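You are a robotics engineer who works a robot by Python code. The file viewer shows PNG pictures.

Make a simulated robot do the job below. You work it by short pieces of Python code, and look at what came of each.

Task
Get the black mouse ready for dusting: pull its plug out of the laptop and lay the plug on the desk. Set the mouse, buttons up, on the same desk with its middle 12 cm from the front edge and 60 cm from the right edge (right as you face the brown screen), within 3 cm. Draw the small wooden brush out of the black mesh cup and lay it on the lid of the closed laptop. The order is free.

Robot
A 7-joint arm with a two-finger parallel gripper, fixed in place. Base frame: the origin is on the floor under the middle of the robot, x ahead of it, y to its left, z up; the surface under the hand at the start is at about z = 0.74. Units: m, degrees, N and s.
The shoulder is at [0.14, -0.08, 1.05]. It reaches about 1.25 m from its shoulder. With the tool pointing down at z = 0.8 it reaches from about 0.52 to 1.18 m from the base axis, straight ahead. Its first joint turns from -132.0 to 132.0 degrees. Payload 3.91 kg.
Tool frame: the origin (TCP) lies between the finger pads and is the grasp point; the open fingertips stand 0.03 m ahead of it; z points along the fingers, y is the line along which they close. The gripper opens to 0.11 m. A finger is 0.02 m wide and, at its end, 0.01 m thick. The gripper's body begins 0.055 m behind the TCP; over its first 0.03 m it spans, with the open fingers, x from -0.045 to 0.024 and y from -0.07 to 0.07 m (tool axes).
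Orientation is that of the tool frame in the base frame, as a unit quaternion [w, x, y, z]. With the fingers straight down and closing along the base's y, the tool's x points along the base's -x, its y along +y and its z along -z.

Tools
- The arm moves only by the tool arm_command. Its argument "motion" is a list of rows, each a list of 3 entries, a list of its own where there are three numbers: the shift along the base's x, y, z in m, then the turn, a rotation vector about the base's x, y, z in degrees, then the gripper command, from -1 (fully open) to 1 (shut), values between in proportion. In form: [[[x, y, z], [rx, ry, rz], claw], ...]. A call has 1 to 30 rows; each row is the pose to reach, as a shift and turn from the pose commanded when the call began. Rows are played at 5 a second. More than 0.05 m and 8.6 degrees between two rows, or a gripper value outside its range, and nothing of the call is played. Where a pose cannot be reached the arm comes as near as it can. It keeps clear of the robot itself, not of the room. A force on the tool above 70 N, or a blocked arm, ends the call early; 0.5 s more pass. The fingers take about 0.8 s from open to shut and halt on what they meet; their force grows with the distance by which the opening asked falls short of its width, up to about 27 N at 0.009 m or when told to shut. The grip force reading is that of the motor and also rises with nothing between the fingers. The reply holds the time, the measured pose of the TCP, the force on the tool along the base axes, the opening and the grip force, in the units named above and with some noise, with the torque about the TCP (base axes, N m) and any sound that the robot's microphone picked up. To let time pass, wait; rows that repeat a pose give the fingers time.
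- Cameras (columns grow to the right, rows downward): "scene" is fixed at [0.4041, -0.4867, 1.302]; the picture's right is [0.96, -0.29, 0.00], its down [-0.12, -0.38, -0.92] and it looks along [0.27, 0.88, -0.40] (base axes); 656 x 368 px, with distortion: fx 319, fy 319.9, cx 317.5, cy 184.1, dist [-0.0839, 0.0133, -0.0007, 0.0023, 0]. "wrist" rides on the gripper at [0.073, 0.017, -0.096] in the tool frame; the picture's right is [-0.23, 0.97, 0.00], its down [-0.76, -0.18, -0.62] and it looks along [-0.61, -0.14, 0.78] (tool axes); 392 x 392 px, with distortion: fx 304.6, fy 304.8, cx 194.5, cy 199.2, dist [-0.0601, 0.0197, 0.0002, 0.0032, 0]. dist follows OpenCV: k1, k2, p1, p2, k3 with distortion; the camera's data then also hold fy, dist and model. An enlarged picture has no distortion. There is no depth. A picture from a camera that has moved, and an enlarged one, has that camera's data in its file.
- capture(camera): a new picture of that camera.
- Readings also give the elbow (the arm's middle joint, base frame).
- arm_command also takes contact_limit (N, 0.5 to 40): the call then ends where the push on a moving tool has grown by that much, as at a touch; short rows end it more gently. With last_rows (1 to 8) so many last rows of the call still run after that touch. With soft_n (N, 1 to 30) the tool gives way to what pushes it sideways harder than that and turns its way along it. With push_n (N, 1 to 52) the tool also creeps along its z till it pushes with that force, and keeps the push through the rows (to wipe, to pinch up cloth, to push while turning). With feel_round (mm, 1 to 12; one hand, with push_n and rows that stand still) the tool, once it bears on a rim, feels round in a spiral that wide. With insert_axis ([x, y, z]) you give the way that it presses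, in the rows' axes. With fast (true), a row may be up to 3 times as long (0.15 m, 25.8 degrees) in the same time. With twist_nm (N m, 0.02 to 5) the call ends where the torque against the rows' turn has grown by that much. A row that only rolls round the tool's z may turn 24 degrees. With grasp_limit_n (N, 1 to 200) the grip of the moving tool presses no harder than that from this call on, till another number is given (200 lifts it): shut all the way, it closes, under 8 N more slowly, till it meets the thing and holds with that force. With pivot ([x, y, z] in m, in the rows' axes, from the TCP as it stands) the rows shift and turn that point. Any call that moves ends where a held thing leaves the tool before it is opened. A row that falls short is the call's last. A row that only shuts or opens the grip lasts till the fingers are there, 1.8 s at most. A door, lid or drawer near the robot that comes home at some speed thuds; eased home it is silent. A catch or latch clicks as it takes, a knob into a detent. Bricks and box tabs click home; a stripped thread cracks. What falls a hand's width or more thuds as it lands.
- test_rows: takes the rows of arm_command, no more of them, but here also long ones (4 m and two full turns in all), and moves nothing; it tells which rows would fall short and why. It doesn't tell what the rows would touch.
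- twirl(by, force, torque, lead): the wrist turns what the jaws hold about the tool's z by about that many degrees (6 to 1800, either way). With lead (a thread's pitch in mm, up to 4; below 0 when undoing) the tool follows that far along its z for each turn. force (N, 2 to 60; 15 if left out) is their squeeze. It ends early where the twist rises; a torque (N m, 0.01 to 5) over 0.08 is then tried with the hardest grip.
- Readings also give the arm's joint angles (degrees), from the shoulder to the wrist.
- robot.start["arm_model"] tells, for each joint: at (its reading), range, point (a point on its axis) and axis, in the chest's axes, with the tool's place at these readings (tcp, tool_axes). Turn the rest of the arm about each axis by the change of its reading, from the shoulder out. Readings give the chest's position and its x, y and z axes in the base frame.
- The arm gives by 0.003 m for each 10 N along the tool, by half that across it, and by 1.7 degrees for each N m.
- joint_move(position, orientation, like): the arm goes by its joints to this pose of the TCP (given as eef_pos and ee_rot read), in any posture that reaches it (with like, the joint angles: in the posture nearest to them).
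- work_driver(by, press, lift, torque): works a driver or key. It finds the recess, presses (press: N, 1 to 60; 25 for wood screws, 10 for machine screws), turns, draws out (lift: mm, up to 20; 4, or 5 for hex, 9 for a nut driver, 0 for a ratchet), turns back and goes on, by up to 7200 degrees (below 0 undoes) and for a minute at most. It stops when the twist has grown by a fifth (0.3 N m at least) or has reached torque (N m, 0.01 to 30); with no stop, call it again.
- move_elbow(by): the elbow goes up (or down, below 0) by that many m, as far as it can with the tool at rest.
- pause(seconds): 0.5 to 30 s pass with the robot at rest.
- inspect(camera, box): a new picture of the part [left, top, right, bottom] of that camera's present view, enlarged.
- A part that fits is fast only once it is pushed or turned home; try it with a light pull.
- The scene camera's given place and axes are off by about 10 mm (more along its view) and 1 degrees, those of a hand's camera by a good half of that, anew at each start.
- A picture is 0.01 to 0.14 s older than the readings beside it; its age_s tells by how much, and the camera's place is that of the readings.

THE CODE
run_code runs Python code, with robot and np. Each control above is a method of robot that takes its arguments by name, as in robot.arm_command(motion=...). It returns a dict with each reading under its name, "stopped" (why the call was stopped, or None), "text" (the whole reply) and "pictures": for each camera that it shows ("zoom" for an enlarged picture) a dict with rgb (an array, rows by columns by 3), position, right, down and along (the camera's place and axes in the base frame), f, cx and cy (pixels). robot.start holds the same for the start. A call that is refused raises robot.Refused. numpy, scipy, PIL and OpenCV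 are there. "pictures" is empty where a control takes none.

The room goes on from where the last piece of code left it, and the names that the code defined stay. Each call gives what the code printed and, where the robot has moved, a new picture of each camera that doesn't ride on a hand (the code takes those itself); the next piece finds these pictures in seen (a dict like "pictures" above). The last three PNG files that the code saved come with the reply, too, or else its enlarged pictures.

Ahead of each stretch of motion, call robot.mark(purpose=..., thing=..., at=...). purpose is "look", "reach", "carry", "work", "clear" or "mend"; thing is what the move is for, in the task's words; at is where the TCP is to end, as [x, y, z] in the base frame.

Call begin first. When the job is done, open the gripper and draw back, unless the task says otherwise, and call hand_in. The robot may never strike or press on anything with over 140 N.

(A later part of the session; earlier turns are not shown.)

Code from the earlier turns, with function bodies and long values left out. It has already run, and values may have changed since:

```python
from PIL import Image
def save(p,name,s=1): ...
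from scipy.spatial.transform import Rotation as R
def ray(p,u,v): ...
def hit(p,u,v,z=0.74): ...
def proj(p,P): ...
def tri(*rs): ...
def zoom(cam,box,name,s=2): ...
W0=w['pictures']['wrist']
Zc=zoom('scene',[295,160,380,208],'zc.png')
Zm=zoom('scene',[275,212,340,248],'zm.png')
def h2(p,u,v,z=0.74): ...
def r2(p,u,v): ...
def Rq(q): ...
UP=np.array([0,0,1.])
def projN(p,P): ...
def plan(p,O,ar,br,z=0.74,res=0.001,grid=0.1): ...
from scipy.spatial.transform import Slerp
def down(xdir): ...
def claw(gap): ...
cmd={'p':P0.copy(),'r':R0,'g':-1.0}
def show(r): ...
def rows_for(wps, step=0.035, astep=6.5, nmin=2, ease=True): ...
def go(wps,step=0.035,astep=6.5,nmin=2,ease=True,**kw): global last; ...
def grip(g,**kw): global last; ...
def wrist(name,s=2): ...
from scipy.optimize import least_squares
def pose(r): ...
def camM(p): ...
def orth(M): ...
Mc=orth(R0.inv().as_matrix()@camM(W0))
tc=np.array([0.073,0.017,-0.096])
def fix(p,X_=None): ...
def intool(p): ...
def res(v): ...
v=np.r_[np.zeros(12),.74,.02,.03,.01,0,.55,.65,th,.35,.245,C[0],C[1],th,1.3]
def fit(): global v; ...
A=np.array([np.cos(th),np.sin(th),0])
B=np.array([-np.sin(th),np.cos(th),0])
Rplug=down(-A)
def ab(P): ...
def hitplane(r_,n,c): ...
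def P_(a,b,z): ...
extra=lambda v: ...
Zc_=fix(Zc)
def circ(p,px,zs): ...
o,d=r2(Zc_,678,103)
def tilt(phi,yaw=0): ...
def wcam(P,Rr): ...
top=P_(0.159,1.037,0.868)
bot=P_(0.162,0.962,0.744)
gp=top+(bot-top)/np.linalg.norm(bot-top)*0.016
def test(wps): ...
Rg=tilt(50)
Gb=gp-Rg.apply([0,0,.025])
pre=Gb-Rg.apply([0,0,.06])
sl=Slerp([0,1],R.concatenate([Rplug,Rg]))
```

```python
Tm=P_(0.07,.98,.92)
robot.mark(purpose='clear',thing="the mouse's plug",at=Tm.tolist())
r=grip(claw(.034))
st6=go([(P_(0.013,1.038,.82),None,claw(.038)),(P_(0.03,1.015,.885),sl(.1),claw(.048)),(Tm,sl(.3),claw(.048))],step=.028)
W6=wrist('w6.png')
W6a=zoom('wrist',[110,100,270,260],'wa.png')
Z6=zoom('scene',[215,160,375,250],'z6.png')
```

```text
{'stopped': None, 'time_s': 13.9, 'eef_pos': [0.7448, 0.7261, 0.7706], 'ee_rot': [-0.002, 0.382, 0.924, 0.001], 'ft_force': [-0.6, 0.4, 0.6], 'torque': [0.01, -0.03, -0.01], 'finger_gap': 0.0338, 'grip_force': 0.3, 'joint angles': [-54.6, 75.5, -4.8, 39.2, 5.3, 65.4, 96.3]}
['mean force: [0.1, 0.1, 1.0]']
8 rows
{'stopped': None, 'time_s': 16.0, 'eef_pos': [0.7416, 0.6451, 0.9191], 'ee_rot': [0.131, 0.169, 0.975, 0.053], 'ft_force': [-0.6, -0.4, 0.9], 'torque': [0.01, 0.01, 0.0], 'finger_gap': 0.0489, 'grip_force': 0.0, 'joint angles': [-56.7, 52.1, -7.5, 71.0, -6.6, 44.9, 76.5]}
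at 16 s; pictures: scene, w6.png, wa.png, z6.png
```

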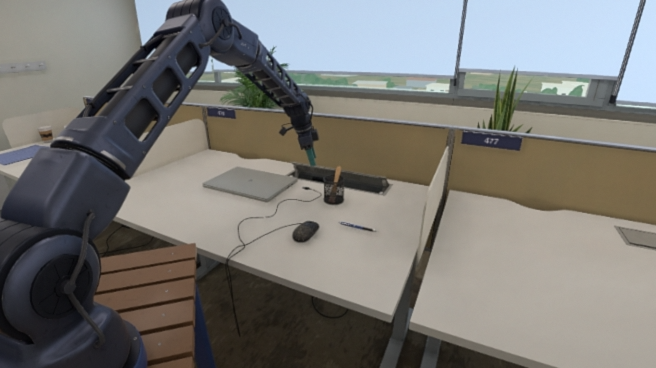

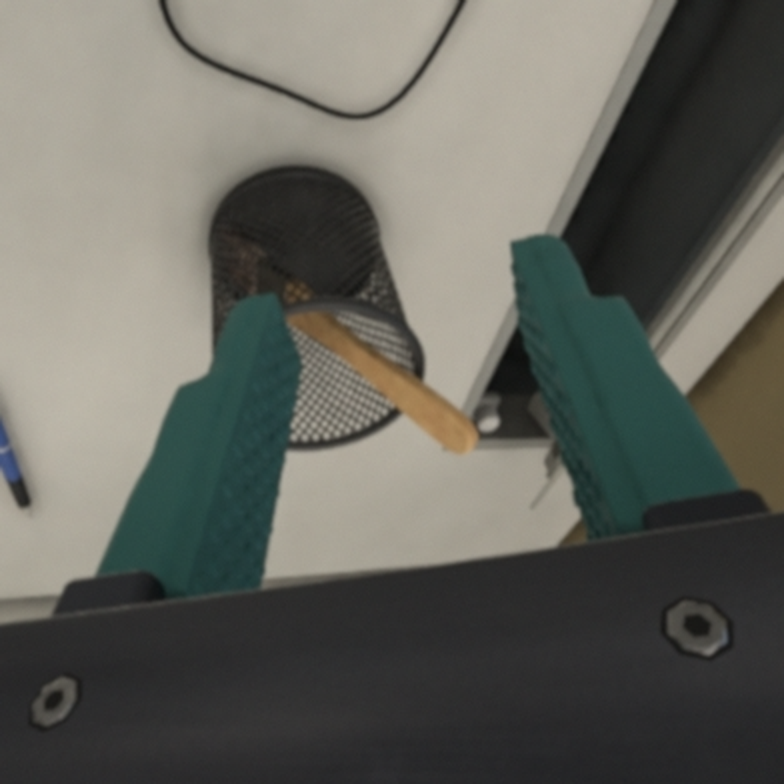

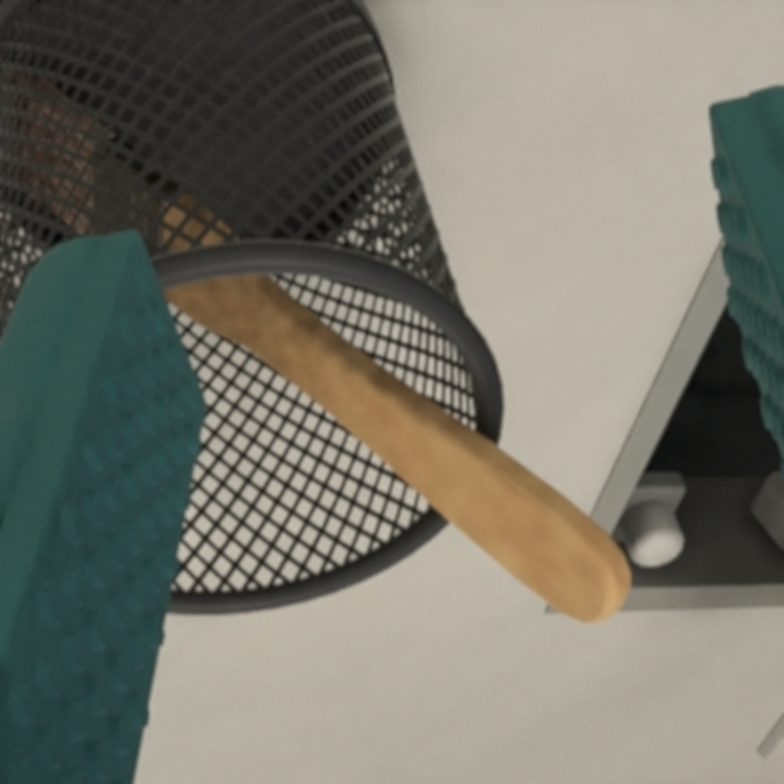

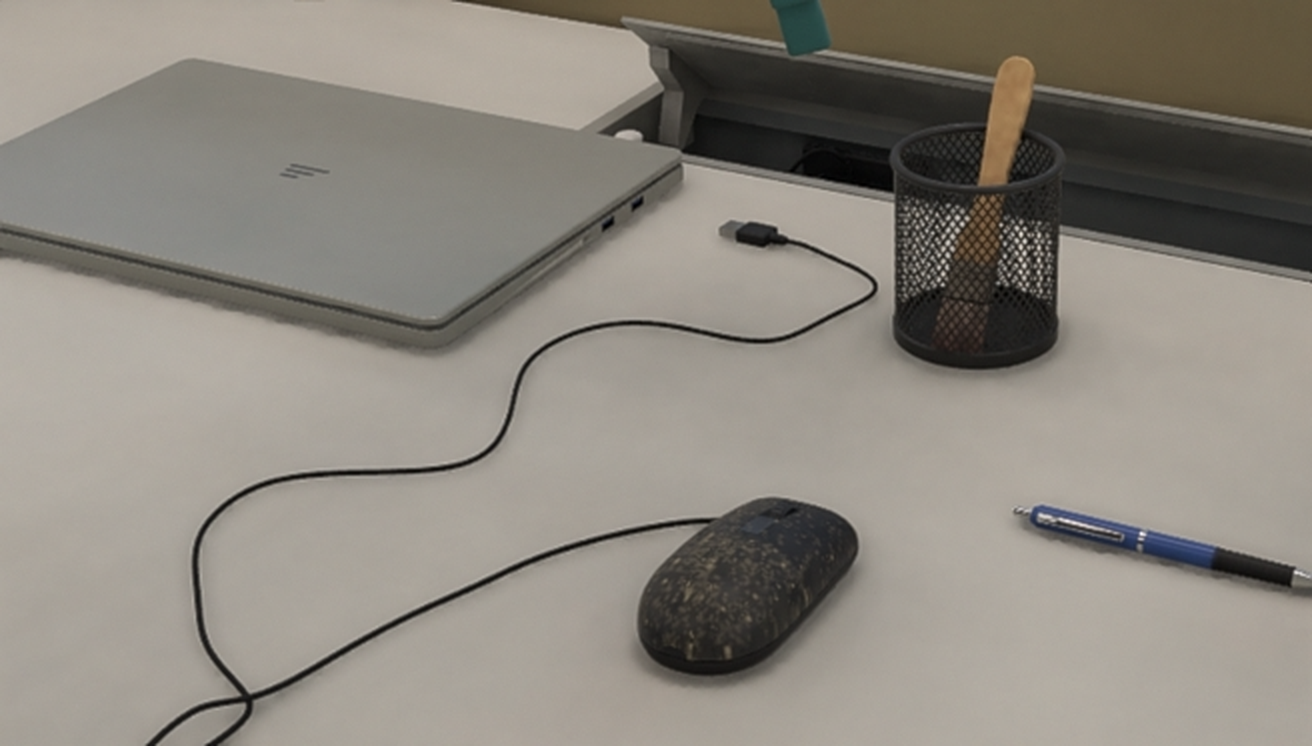

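```python
W6_=fix(W6a)
t_,e=tri(r2(Zc_,678,102),r2(W6_,618,601));print('top',ab(t_),e)
def plane(p,q1,q2):
    o,d1=r2(p,*q1);_,d2=r2(p,*q2);n=np.cross(d1,d2);return n/np.linalg.norm(n),o
n1,o1=plane(Zc_,(675,125),(563,655)); n2,o2=plane(W6_,(585,571),(300,346))
dax=np.cross(n1,n2);dax/=np.linalg.norm(dax)*-np.sign(dax[2]);print(ab(dax),np.degrees(np.arccos(-dax[2])))
for z in(.745,.834,.85,.868):print(ab(np.linalg.solve(np.stack([n1,n2,UP]),[n1@o1,n2@o2,z])))
print('right edge',[ab(h2(fix(W6),*q,.7405)) for q in[(0,599),(55,596),(280,579)]],ab([v[22],v[23],0]))
circ(W6_,[(170,272),(260,256),(380,278),(470,345),(490,420),(430,535),(330,583),(200,604)],[.83,.834,.838])
# ferrule edge direction
for q1,q2 in[((538,558),(622,569)),((553,487),(636,498))]:
    n,o=plane(Zc_,q1,q2); wv=np.cross(n,dax);wv/=np.linalg.norm(wv);print('width dir',ab(wv))
```

```text
top [0.1572 1.0409 0.8657] [0.0006730721406347338, 0.0006730721406347112]
[ 0.0461 -0.5755 -0.8165] 35.26319288395938
[0.1643 0.9573 0.745 ]
[0.1592 1.0201 0.834 ]
[0.1583 1.0313 0.85  ]
[0.1573 1.044  0.868 ]
right edge [array([0.5211, 0.7814, 0.7405]), array([0.5227, 0.8232, 0.7405]), array([0.5223, 1.0134, 0.7405])] [0.5257 0.5057 0.    ]
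0.83 [0.1623 0.9888 0.0401] 0.0012385863737576289
0.834 [0.158  0.9877 0.0391] 0.0012072846816569421
0.838 [0.1537 0.9865 0.038 ] 0.0011759829893877027
width dir [-0.9879  0.0948 -0.1226]
width dir [-0.9945  0.0502 -0.0915]
at 16 s; pictures: none, as the robot has not moved
```

```python
gp=P_(0.1580,1.0320,0.8530)
Gb=gp-Rg.apply([0,0,.024]); pre=Gb-Rg.apply([0,0,.04])
robot.mark(purpose='reach',thing='small wooden brush',at=Gb.tolist())
st7=go([(P_(0.135,0.968,0.912),sl(.8),None),(pre,Rg,claw(.042))])
W7=wrist('w7.png')
W7a=zoom('wrist',[120,40,280,200],'wa.png')
Z7=zoom('scene',[285,145,385,205],'z7.png')
print(proj(fix(W7a),gp)*2,proj(fix(W7a),t_)*2, ab(st7['eef_pos']),ab(pre))
```

```text
11 rows
{'stopped': None, 'time_s': 18.7, 'eef_pos': [0.8043, 0.5837, 0.8938], 'ee_rot': [0.39, -0.345, 0.838, 0.163], 'ft_force': [0.7, -0.3, 0.1], 'torque': [-0.03, -0.02, 0.0], 'finger_gap': 0.043, 'grip_force': 0.1, 'joint angles': [-56.2, 48.9, -16.4, 92.8, -35.1, -13.5, 44.3]}
[381.6399 422.1633] [419.2614 547.9526] [0.156  0.9815 0.8938] [0.158  0.983  0.8941]
at 19 s; pictures: scene, w7.png, wa.png, z7.png
```

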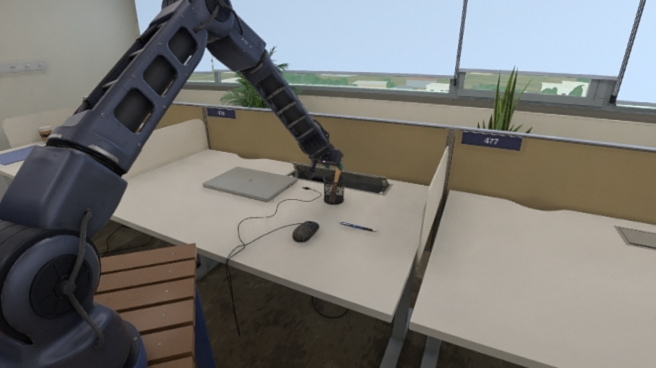

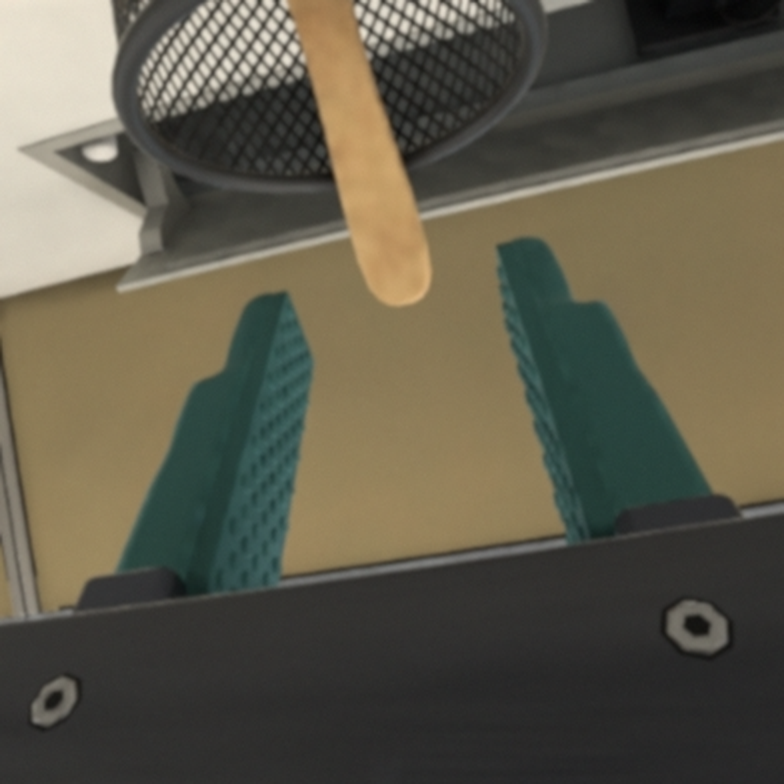

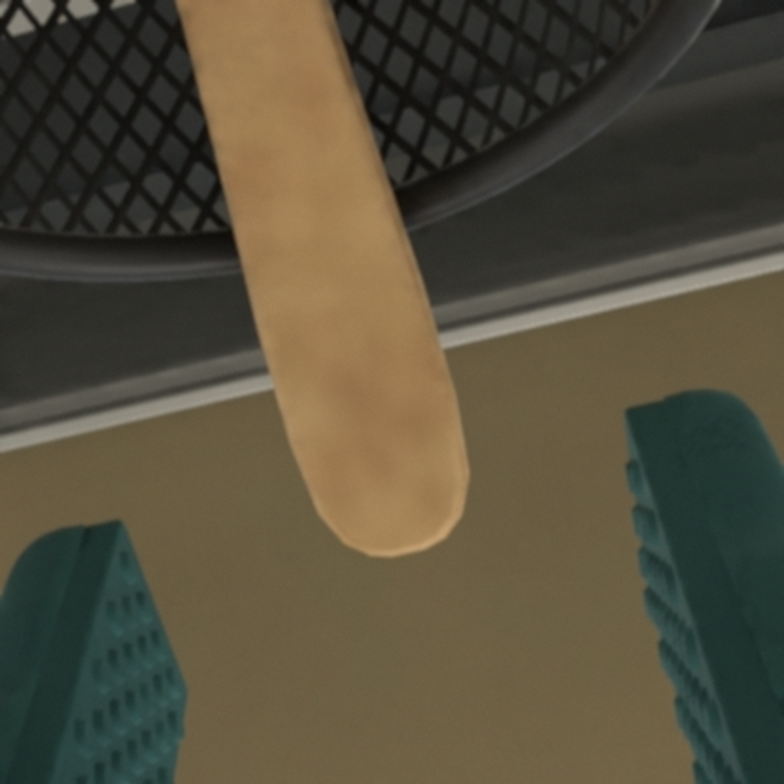

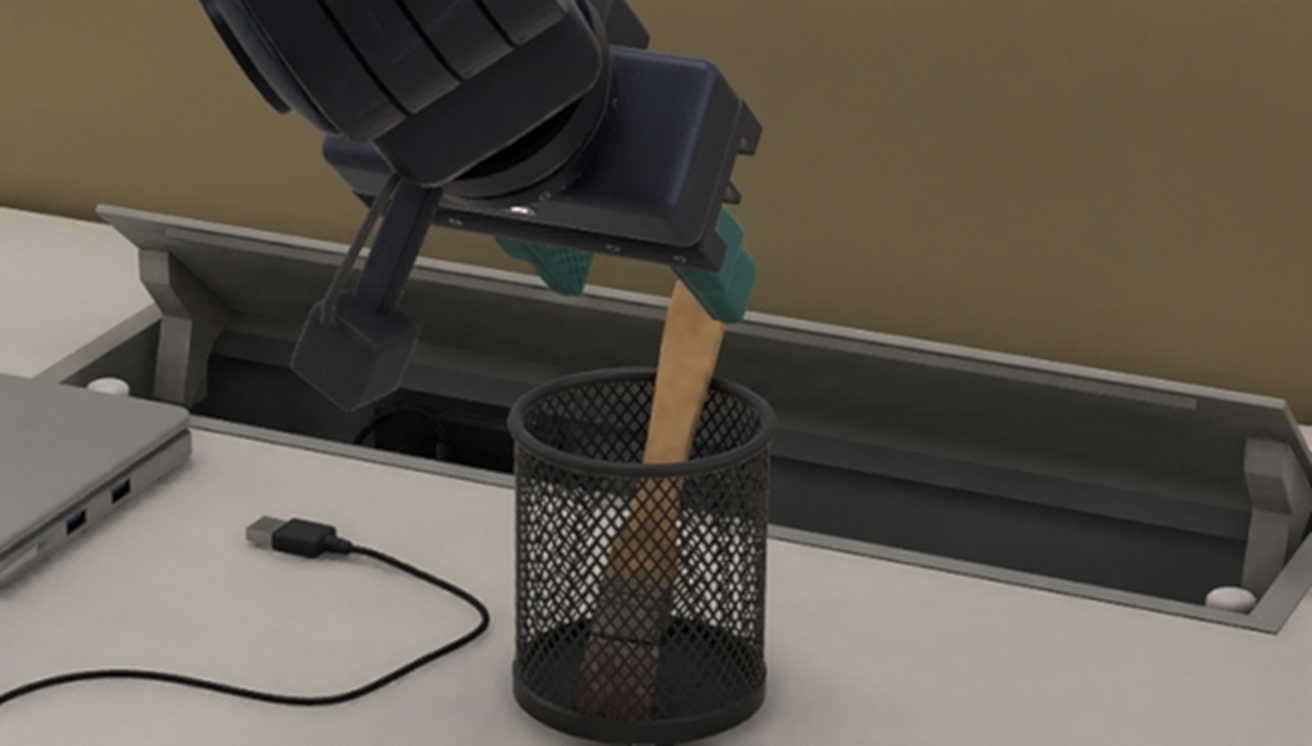

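```python
t3,e=tri(r2(Zc_,678,102),r2(W6_,618,601),r2(fix(W7a),402,554));print(ab(t3),e)
Gb2=Gb+0.0028*A+0.001*B
robot.mark(purpose='reach',thing='small wooden brush',at=Gb2.tolist())
r=go([(Gb2,None,claw(.036))],step=.011)
st8=grip(1.0,grasp_limit_n=20)
W8=wrist('w8.png')
Z8=zoom('scene',[285,150,385,210],'z8.png')
print(ab(st8['eef_pos']),ab(Gb2))
```

```text
[0.1581 1.0408 0.8657] [0.000859885814898814, 0.0011261100511793295, 0.001230674971386371]
4 rows
{'stopped': None, 'time_s': 20.0, 'eef_pos': [0.8293, 0.6039, 0.8676], 'ee_rot': [0.389, -0.346, 0.838, 0.162], 'ft_force': [1.0, -0.5, -0.3], 'torque': [-0.01, 0.03, 0.02], 'finger_gap': 0.0361, 'grip_force': 0.0, 'joint angles': [-54.6, 53.1, -15.0, 87.1, -37.6, -12.1, 46.7]}
{'stopped': None, 'time_s': 21.6, 'eef_pos': [0.8293, 0.6042, 0.8679], 'ee_rot': [0.389, -0.346, 0.838, 0.162], 'ft_force': [0.3, -0.5, 0.6], 'torque': [-0.03, 0.03, -0.02], 'finger_gap': 0.0184, 'grip_force': 16.5, 'joint angles': [-54.6, 53.0, -15.0, 87.0, -37.6, -12.1, 46.7]}
['mean force: [0.0, -0.34, 0.15]']
[0.1592 1.0136 0.8679] [0.1608 1.0146 0.8684]
at 22 s; pictures: scene, w8.png, z8.png
```

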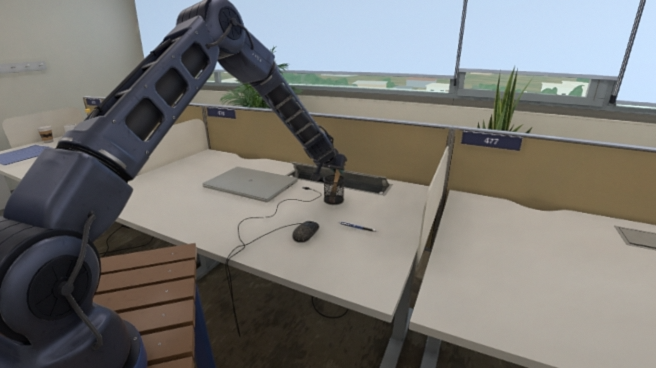

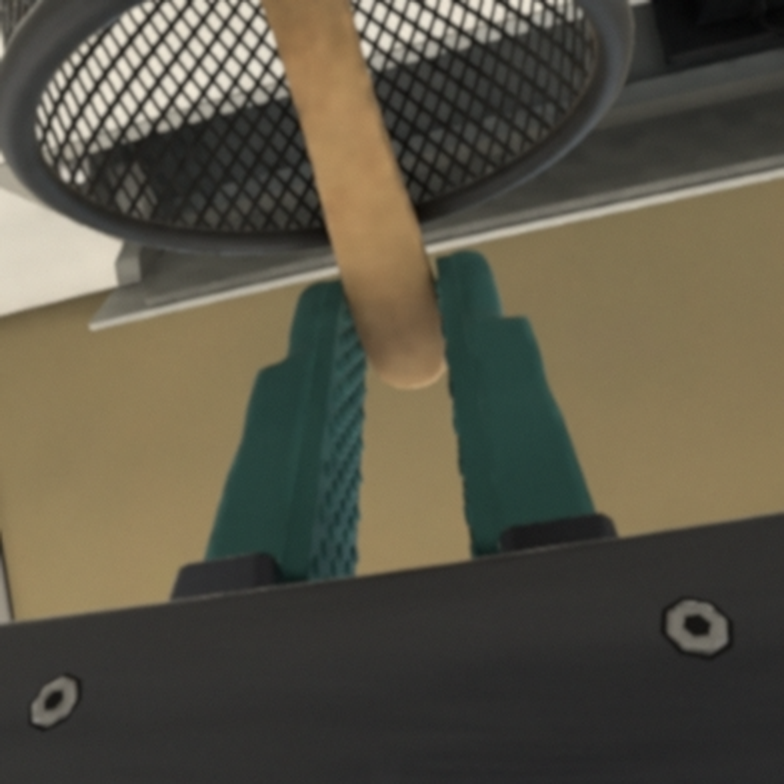

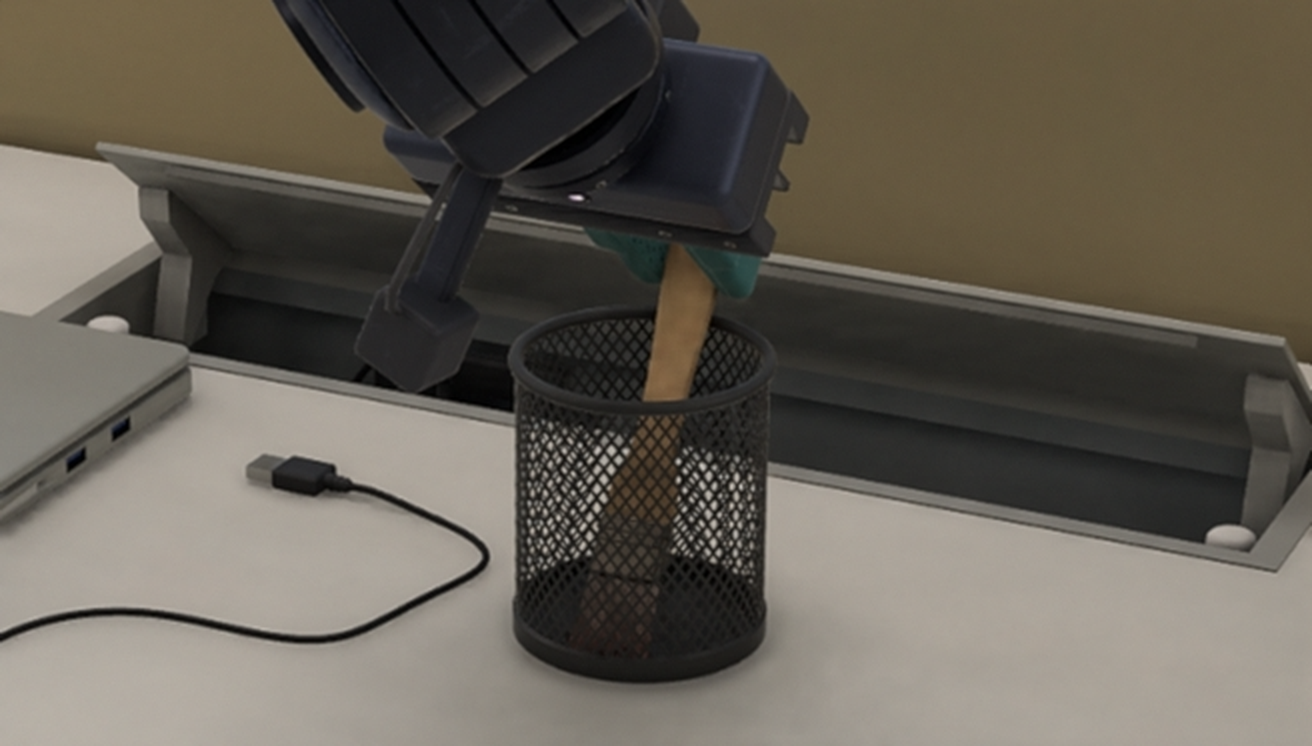

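```python
U=Gb2+0.036*B+0.125*UP
robot.mark(purpose='work',thing='small wooden brush',at=U.tolist())
st9=go([(Gb2+0.014*B+0.035*UP,None,None),(U,None,None)],step=.018)
W9=wrist('w9.png')
Z9=zoom('scene',[260,120,410,208],'z9.png')
```

```text
8 rows
{'stopped': None, 'time_s': 23.8, 'eef_pos': [0.8555, 0.6292, 0.9929], 'ee_rot': [0.389, -0.346, 0.838, 0.162], 'ft_force': [0.2, 0.2, -0.4], 'torque': [0.02, -0.01, 0.02], 'finger_gap': 0.0184, 'grip_force': 16.4, 'joint angles': [-40.5, 46.8, 6.8, 80.2, -46.0, 4.5, 42.3]}
at 24 s; pictures: scene, w9.png, z9.png
```

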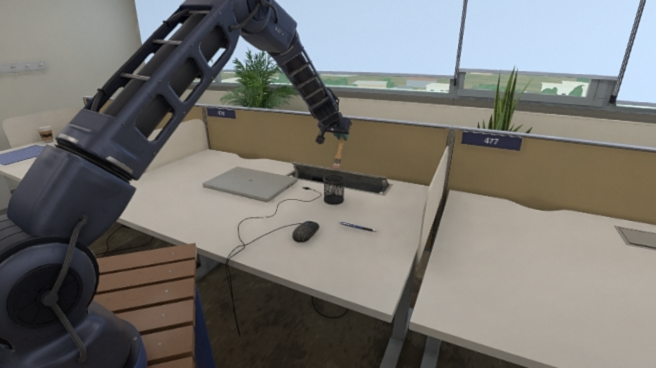

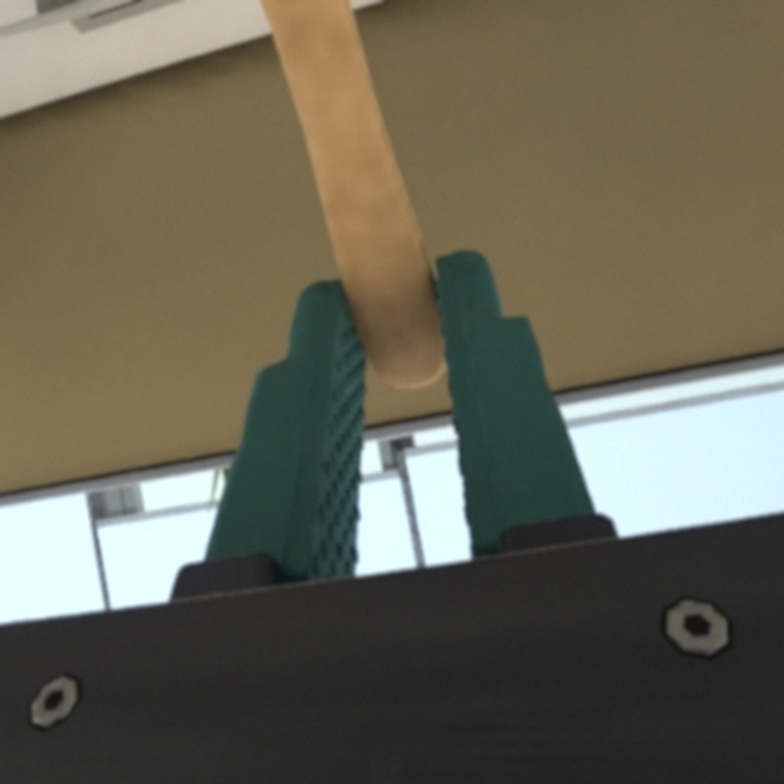

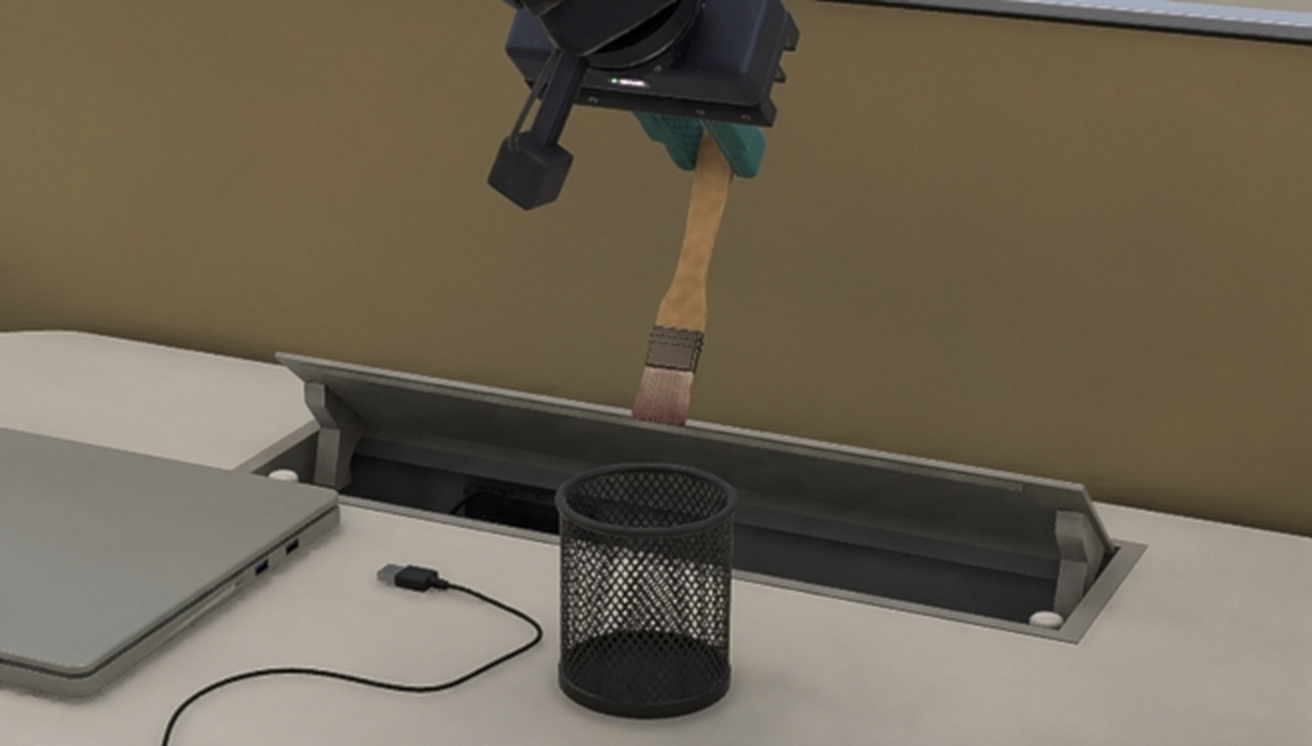

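```python
Rl=tilt(-4.5,-60)
Tl=P_(-0.17,0.995,0.788)
sl2=Slerp([0,1],R.concatenate([Rg,Rl]))
wps=[(P_(0.04,1.035,0.965),sl2(.35),None),(P_(-0.14,1.0,0.86),sl2(.92),None),(Tl+[0,0,.018],Rl,None)]
rows,_=rows_for(wps)
tipT=Rg.inv().apply(P_(0.164,0.957,0.743)-np.array(st8['eef_pos']));print(tipT)
for rw in rows: print(ab(cmd['p']+rw[0]+(R.from_rotvec(np.radians(rw[1]))*cmd['r']).apply(tipT)))
tt=robot.test_rows(motion=rows)['text'];print(tt)
if 'every row' in tt:
    robot.mark(purpose='carry',thing='small wooden brush',at=Tl.tolist())
    st10=go(wps)
    W10=wrist('w10.png')
    Z10=zoom('scene',[205,150,305,207],'z10.png')
```

```text
[ 0.1321 -0.0048  0.0369]
[0.14   0.986  0.8686]
[0.1123 0.9779 0.8683]
[0.0809 0.9693 0.8676]
[0.0449 0.9601 0.8665]
[0.0048 0.9507 0.8651]
[-0.039   0.9416  0.863 ]
[-0.0853  0.9333  0.8594]
[-0.1306  0.9267  0.8538]
[-0.172   0.9226  0.8466]
[-0.2073  0.9209  0.838 ]
[-0.2356  0.9213  0.8287]
[-0.2563  0.9222  0.8164]
[-0.2713  0.9227  0.7983]
[-0.2841  0.9235  0.7796]
every row is in reach
14 rows
{'stopped': None, 'time_s': 27.3, 'eef_pos': [0.5822, 0.8233, 0.8059], 'ee_rot': [-0.038, 0.129, 0.991, 0.005], 'ft_force': [-1.6, 0.0, -0.1], 'torque': [0.01, -0.01, 0.0], 'finger_gap': 0.0184, 'grip_force': 16.2, 'joint angles': [-58.0, 74.2, 15.7, 39.0, -11.5, 68.8, 81.8]}
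at 27 s; pictures: scene, w10.png, z10.png
```

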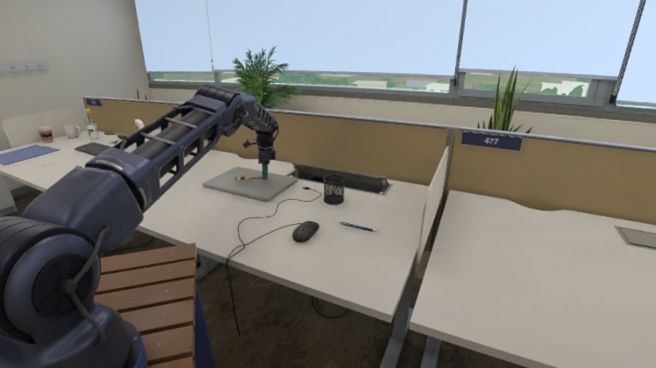

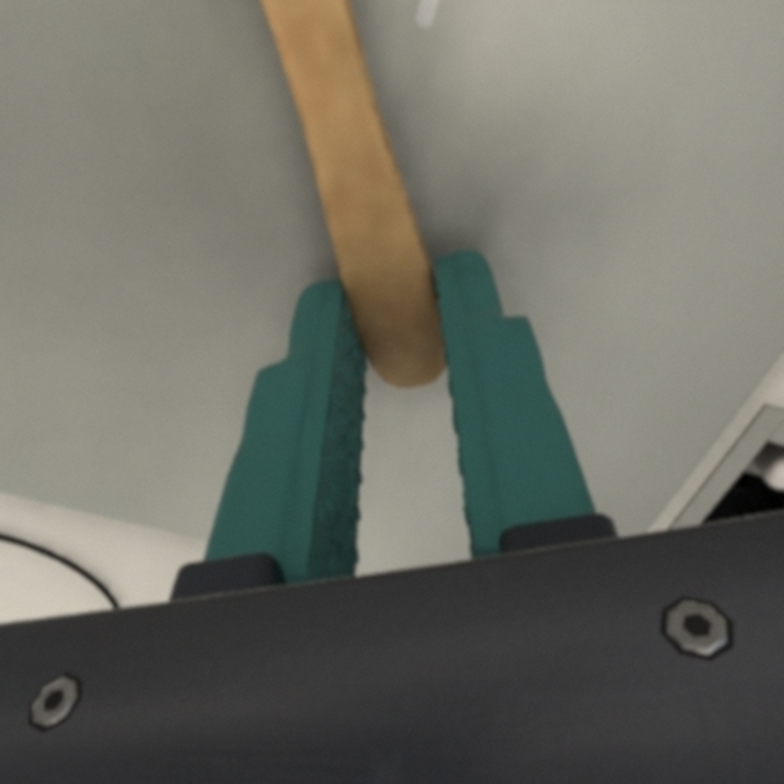

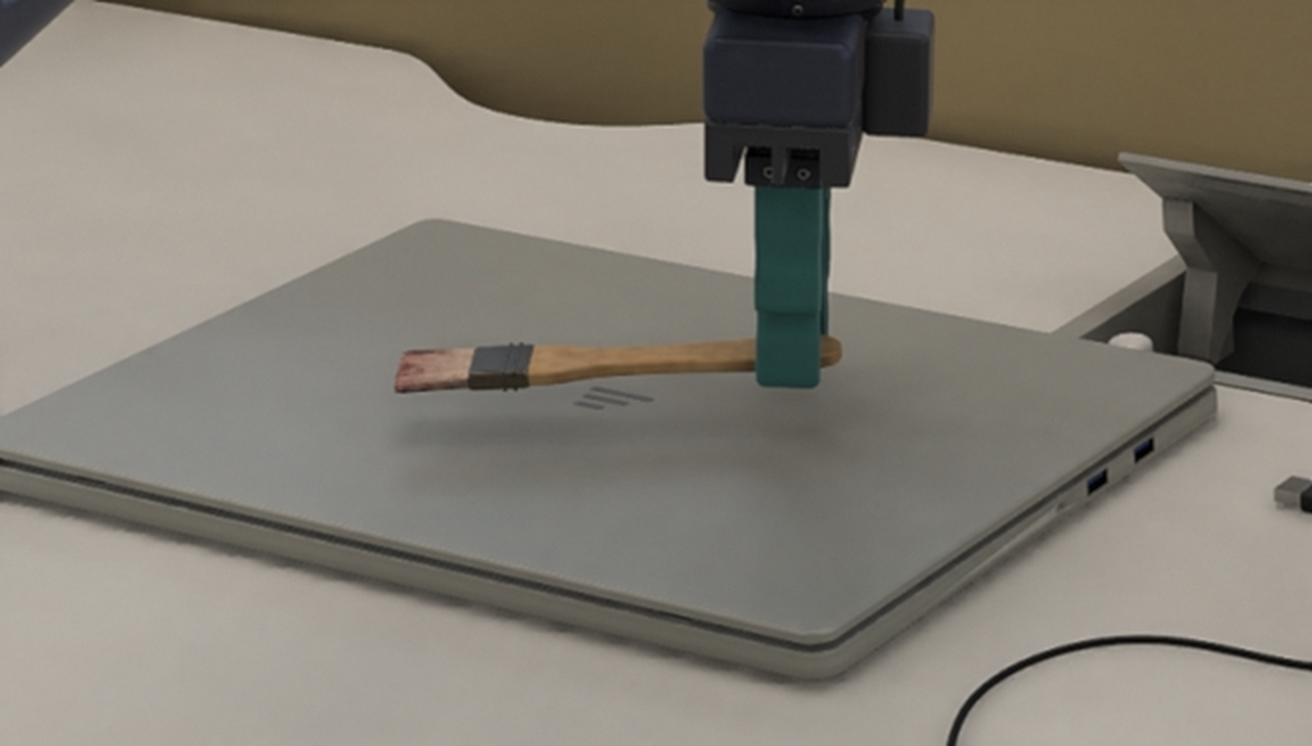

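```python
robot.mark(purpose='carry',thing='small wooden brush',at=Tl.tolist())
st11=go([(Tl-[0,0,.002],None,None)],step=.004,contact_limit=2.5)
Z11=zoom('scene',[205,150,305,207],'z11.png')
Zm2=fix(zoom('scene',[200,200,340,280],'zm2.png'))
Image.fromarray(plan(Zm2,(0,0),(-.2,.3),(.48,.88),z=.7415,res=.0005,grid=.05)).save('plan.png')
```

```text
6 rows
{'stopped': "stopped in row 6: the force on the tool changed by as much as was asked; the commanded pose now lies on the row's line, as far along as the tool got", 'time_s': 29.1, 'eef_pos': [0.5817, 0.8248, 0.789], 'ee_rot': [-0.038, 0.129, 0.991, 0.005], 'ft_force': [0.0, -0.8, 1.6], 'torque': [0.0, 0.0, 0.0], 'finger_gap': 0.0184, 'grip_force': 16.8, 'joint angles': [-58.2, 75.3, 15.5, 38.6, -11.5, 68.1, 81.7]}
["stopped in row 6: the force on the tool changed by as much as was asked; the commanded pose now lies on the row's line, as far along as the tool got"]
at 29 s; pictures: scene, z11.png, zm2.png, plan.png
```

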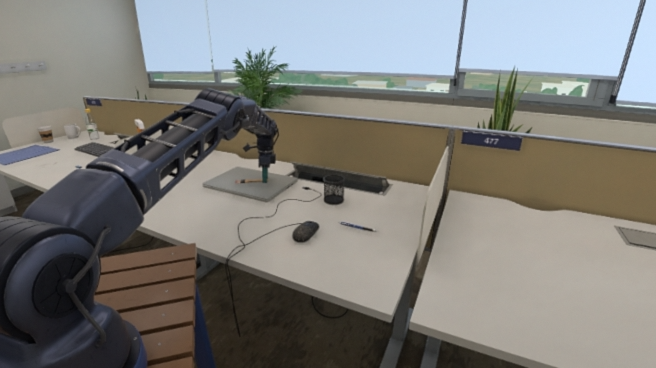

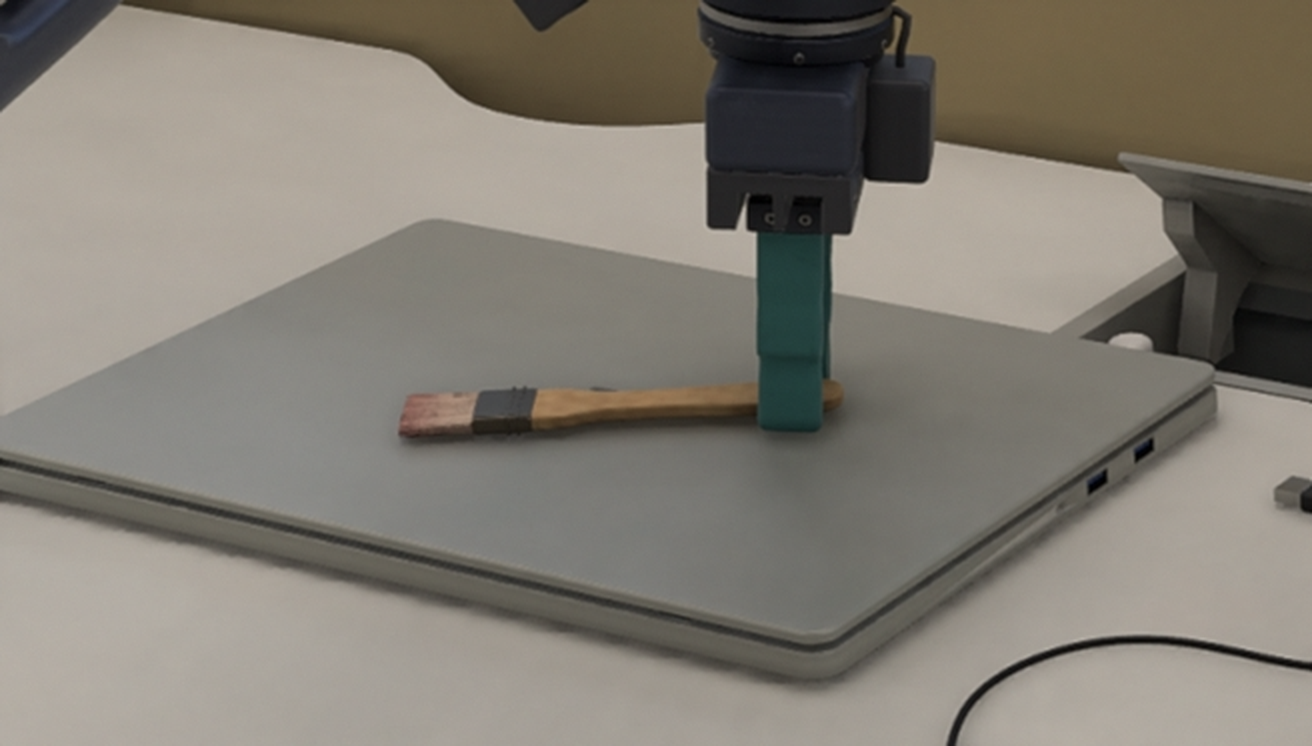

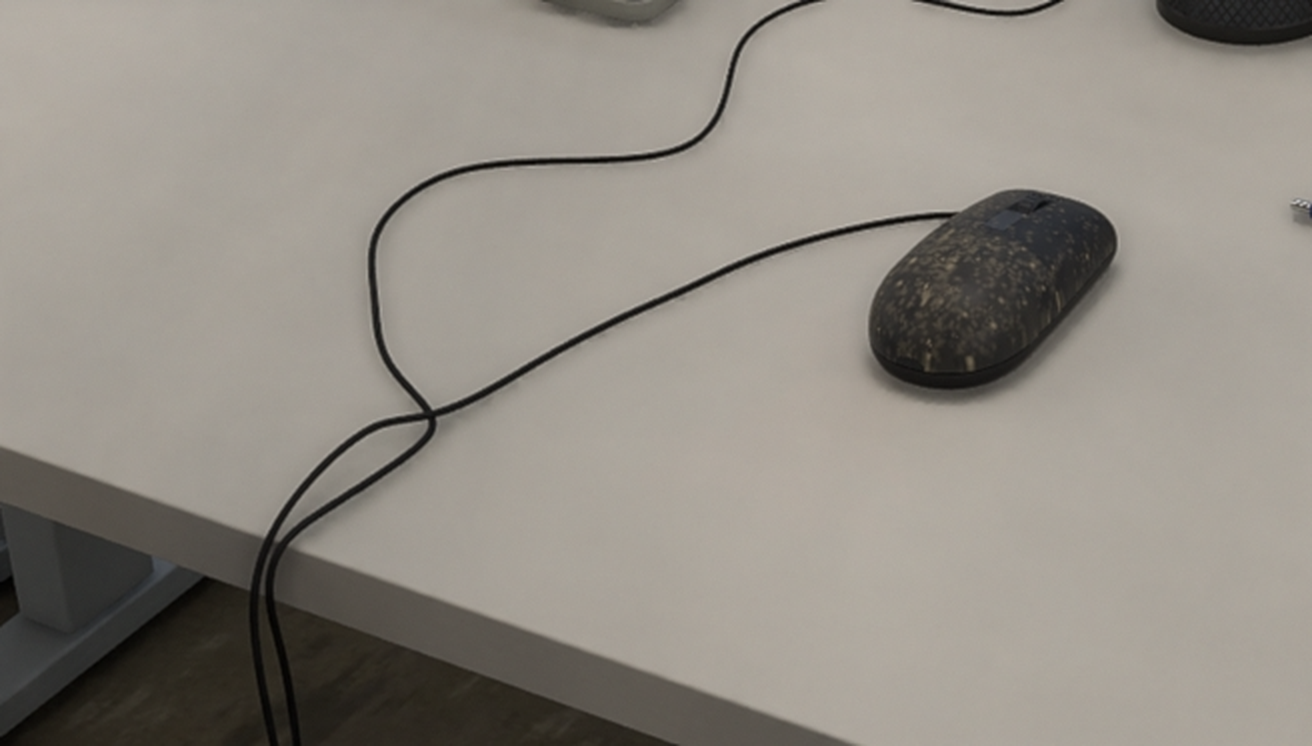

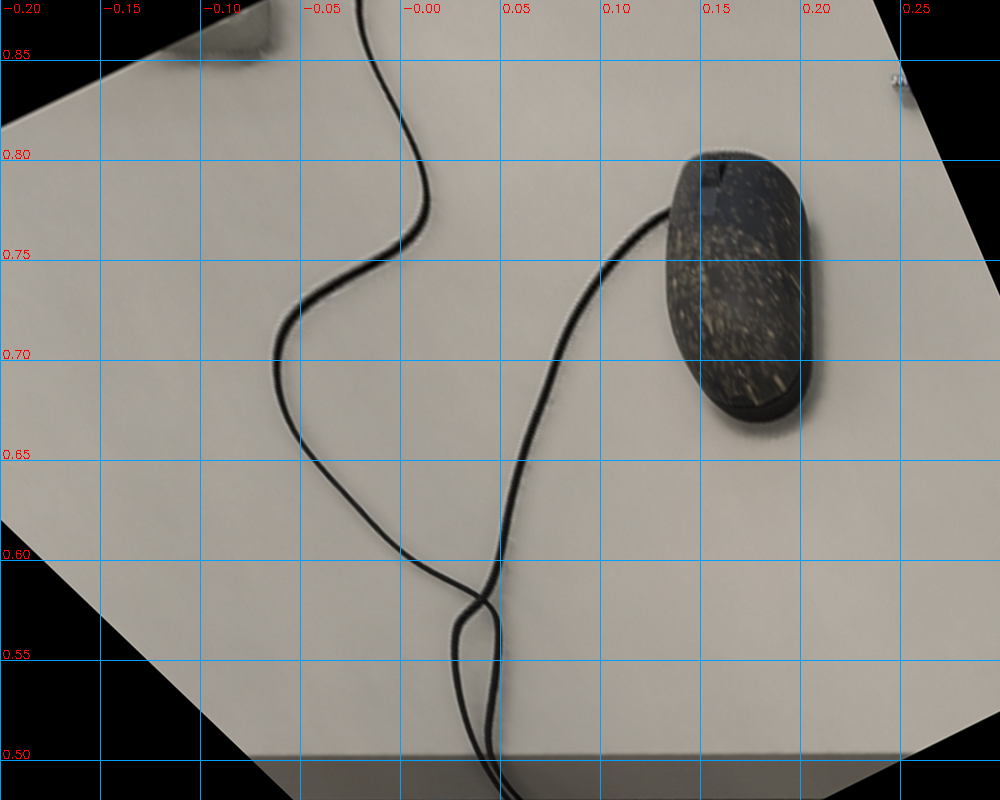

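```python
up=cmd['p']+[0,0,.05]
robot.mark(purpose='clear',thing='small wooden brush',at=up.tolist())
grip(claw(.04))
go([(up,None,claw(.05))],step=.02)
Rm=down(-B); sl3=Slerp([0,1],R.concatenate([cmd['r'],Rm]))
Hm=P_(0.179,0.712,0.83)
robot.mark(purpose='reach',thing='black mouse',at=P_(0.179,0.712,0.775).tolist())
st12=go([(P_(-0.08,0.92,0.875),sl3(.3),claw(.065)),(P_(0.15,0.73,0.87),sl3(.95),claw(.085)),(Hm,Rm,claw(.085))],step=.037)
W12=wrist('w12.png')
Z12=zoom('scene',[195,155,375,257],'z12.png')
print(ab(st12['eef_pos']))
```

```text
{'stopped': None, 'time_s': 29.9, 'eef_pos': [0.5818, 0.8248, 0.789], 'ee_rot': [-0.037, 0.129, 0.991, 0.005], 'ft_force': [-0.3, -0.2, 0.3], 'torque': [0.01, 0.0, -0.02], 'finger_gap': 0.04, 'grip_force': 0.1, 'joint angles': [-58.2, 75.3, 15.5, 38.6, -11.5, 68.1, 81.7]}
['mean force: [-0.06, -0.6, 1.0]']
3 rows
{'stopped': None, 'time_s': 31.1, 'eef_pos': [0.5819, 0.8234, 0.8385], 'ee_rot': [-0.037, 0.129, 0.991, 0.005], 'ft_force': [0.5, -0.4, 1.2], 'torque': [0.0, -0.04, 0.02], 'finger_gap': 0.0501, 'grip_force': 0.0, 'joint angles': [-58.1, 72.1, 15.4, 39.5, -10.9, 70.4, 81.8]}
14 rows
{'stopped': None, 'time_s': 34.5, 'eef_pos': [0.6304, 0.3761, 0.8299], 'ee_rot': [-0.002, -0.38, 0.925, 0.001], 'ft_force': [0.7, -0.4, -0.8], 'torque': [0.01, -0.02, 0.01], 'finger_gap': 0.0853, 'grip_force': 0.0, 'joint angles': [-23.6, 41.9, 24.7, 110.1, -29.2, 34.4, 22.6]}
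[0.1798 0.7117 0.8299]
at 35 s; pictures: scene, w12.png, z12.png
```

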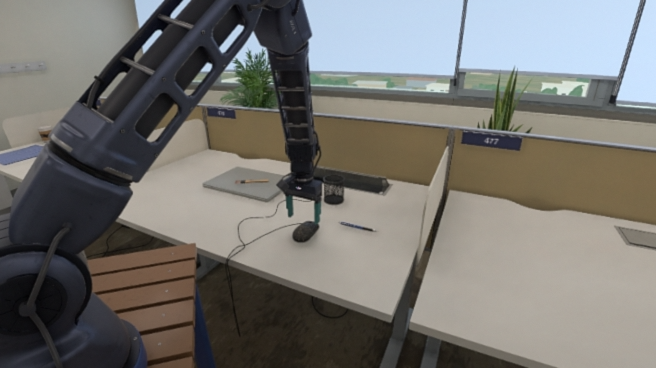

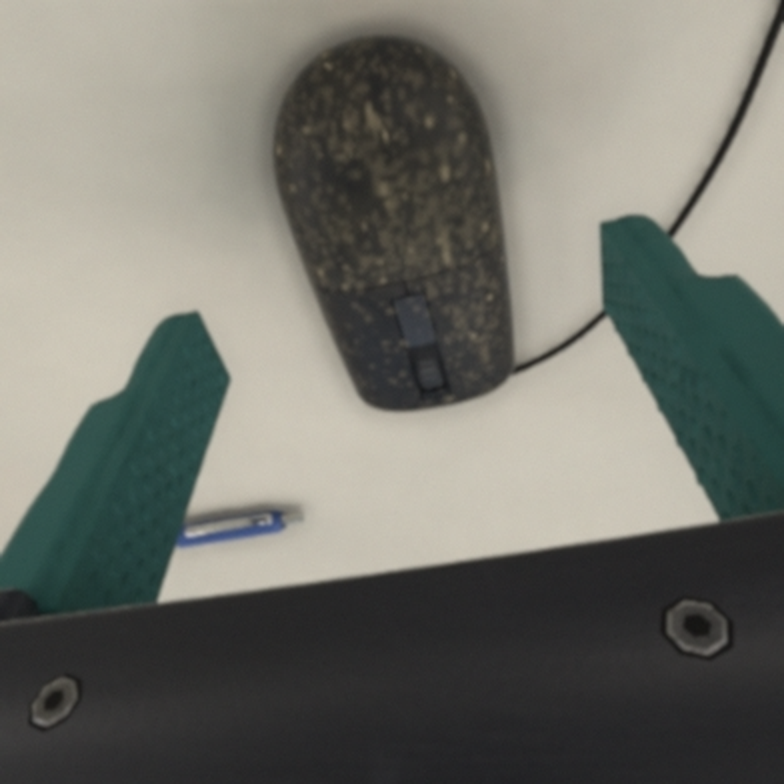

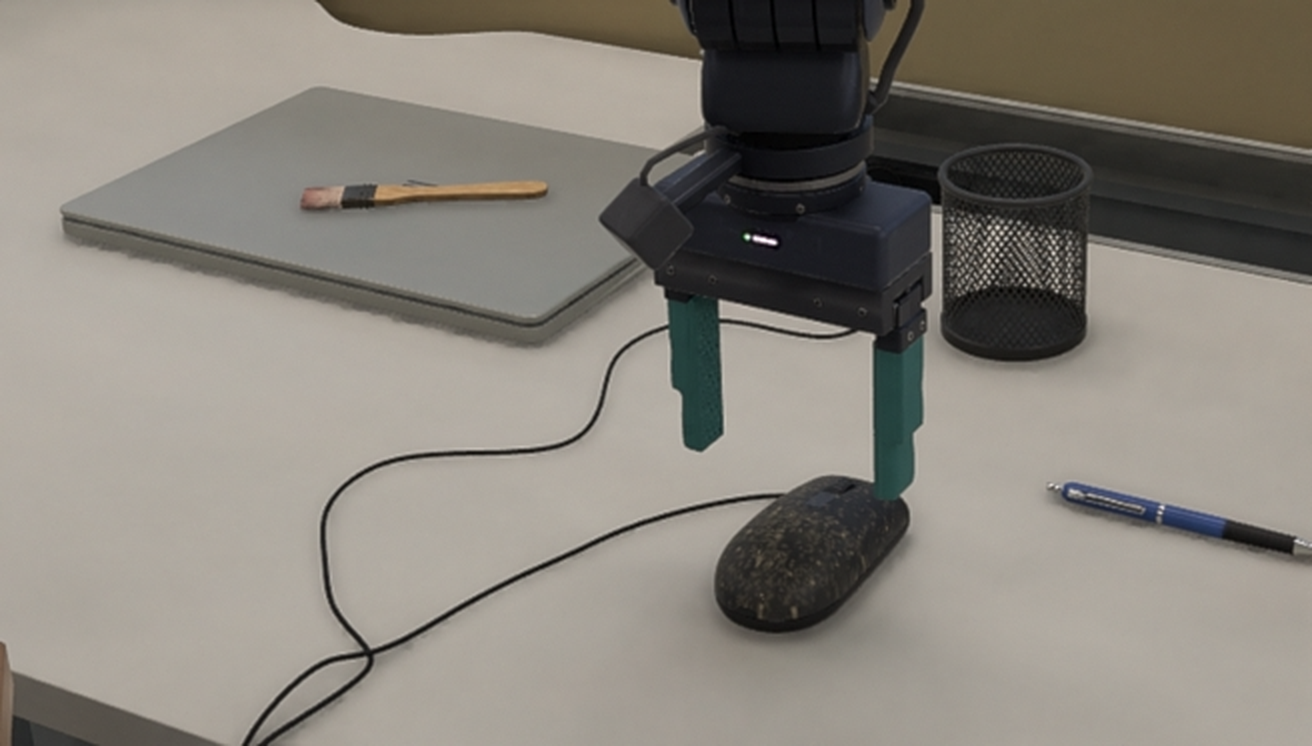

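```python
Image.fromarray(plan(fix(W12),(0,0),(.08,.28),(.63,.81),z=.750,res=.00025,grid=.02)).save('plan.png')
print(ab(tri(r2(fix(W12),408,294),r2(fix(Zm),625,270))[0]),ab(h2(fix(Zm),768,455,.748)))
```

```text
[0.18   0.7227 0.7739] [0.2074 0.7223 0.748 ]
at 35 s; pictures: plan.png
```

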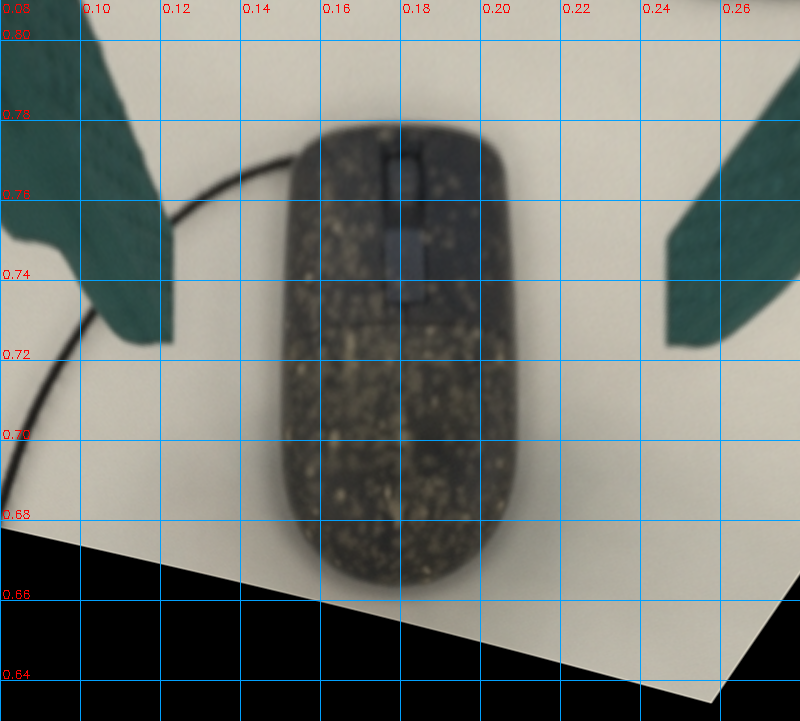

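```python
Gm=P_(0.1793,0.709,0.7742)
robot.mark(purpose='reach',thing='black mouse',at=Gm.tolist())
go([(Gm,None,claw(.076))],step=.014)
st13=grip(1.0,grasp_limit_n=15)
W13=wrist('w13.png')
Z13=zoom('scene',[222,232,268,258],'z13.png')
print(ab(st13['eef_pos']))
test([(P_(0.0,0.74,0.82),Rm),(P_(-0.085,0.612,0.78),Rm)])
test([(P_(0.0,0.74,0.82),Rm),(P_(-0.085,0.612,0.78),tilt(0,-25))])
```

```text
4 rows
{'stopped': None, 'time_s': 35.9, 'eef_pos': [0.6286, 0.3733, 0.7743], 'ee_rot': [0.0, -0.385, 0.923, -0.002], 'ft_force': [-0.8, -0.1, -0.2], 'torque': [-0.01, -0.03, 0.0], 'finger_gap': 0.0762, 'grip_force': 0.0, 'joint angles': [-26.5, 46.1, 20.9, 110.1, -31.9, 29.7, 24.6]}
{'stopped': None, 'time_s': 37.2, 'eef_pos': [0.6288, 0.3733, 0.7743], 'ee_rot': [0.0, -0.385, 0.923, -0.002], 'ft_force': [0.0, 0.7, 0.0], 'torque': [-0.01, 0.03, 0.01], 'finger_gap': 0.0586, 'grip_force': 13.2, 'joint angles': [-26.5, 46.1, 21.0, 110.0, -31.9, 29.8, 24.5]}
['mean force: [0.05, 0.21, -0.15]']
[0.1807 0.7086 0.7743]
every row is in reach
every row is in reach
at 37 s; pictures: scene, w13.png, z13.png
```

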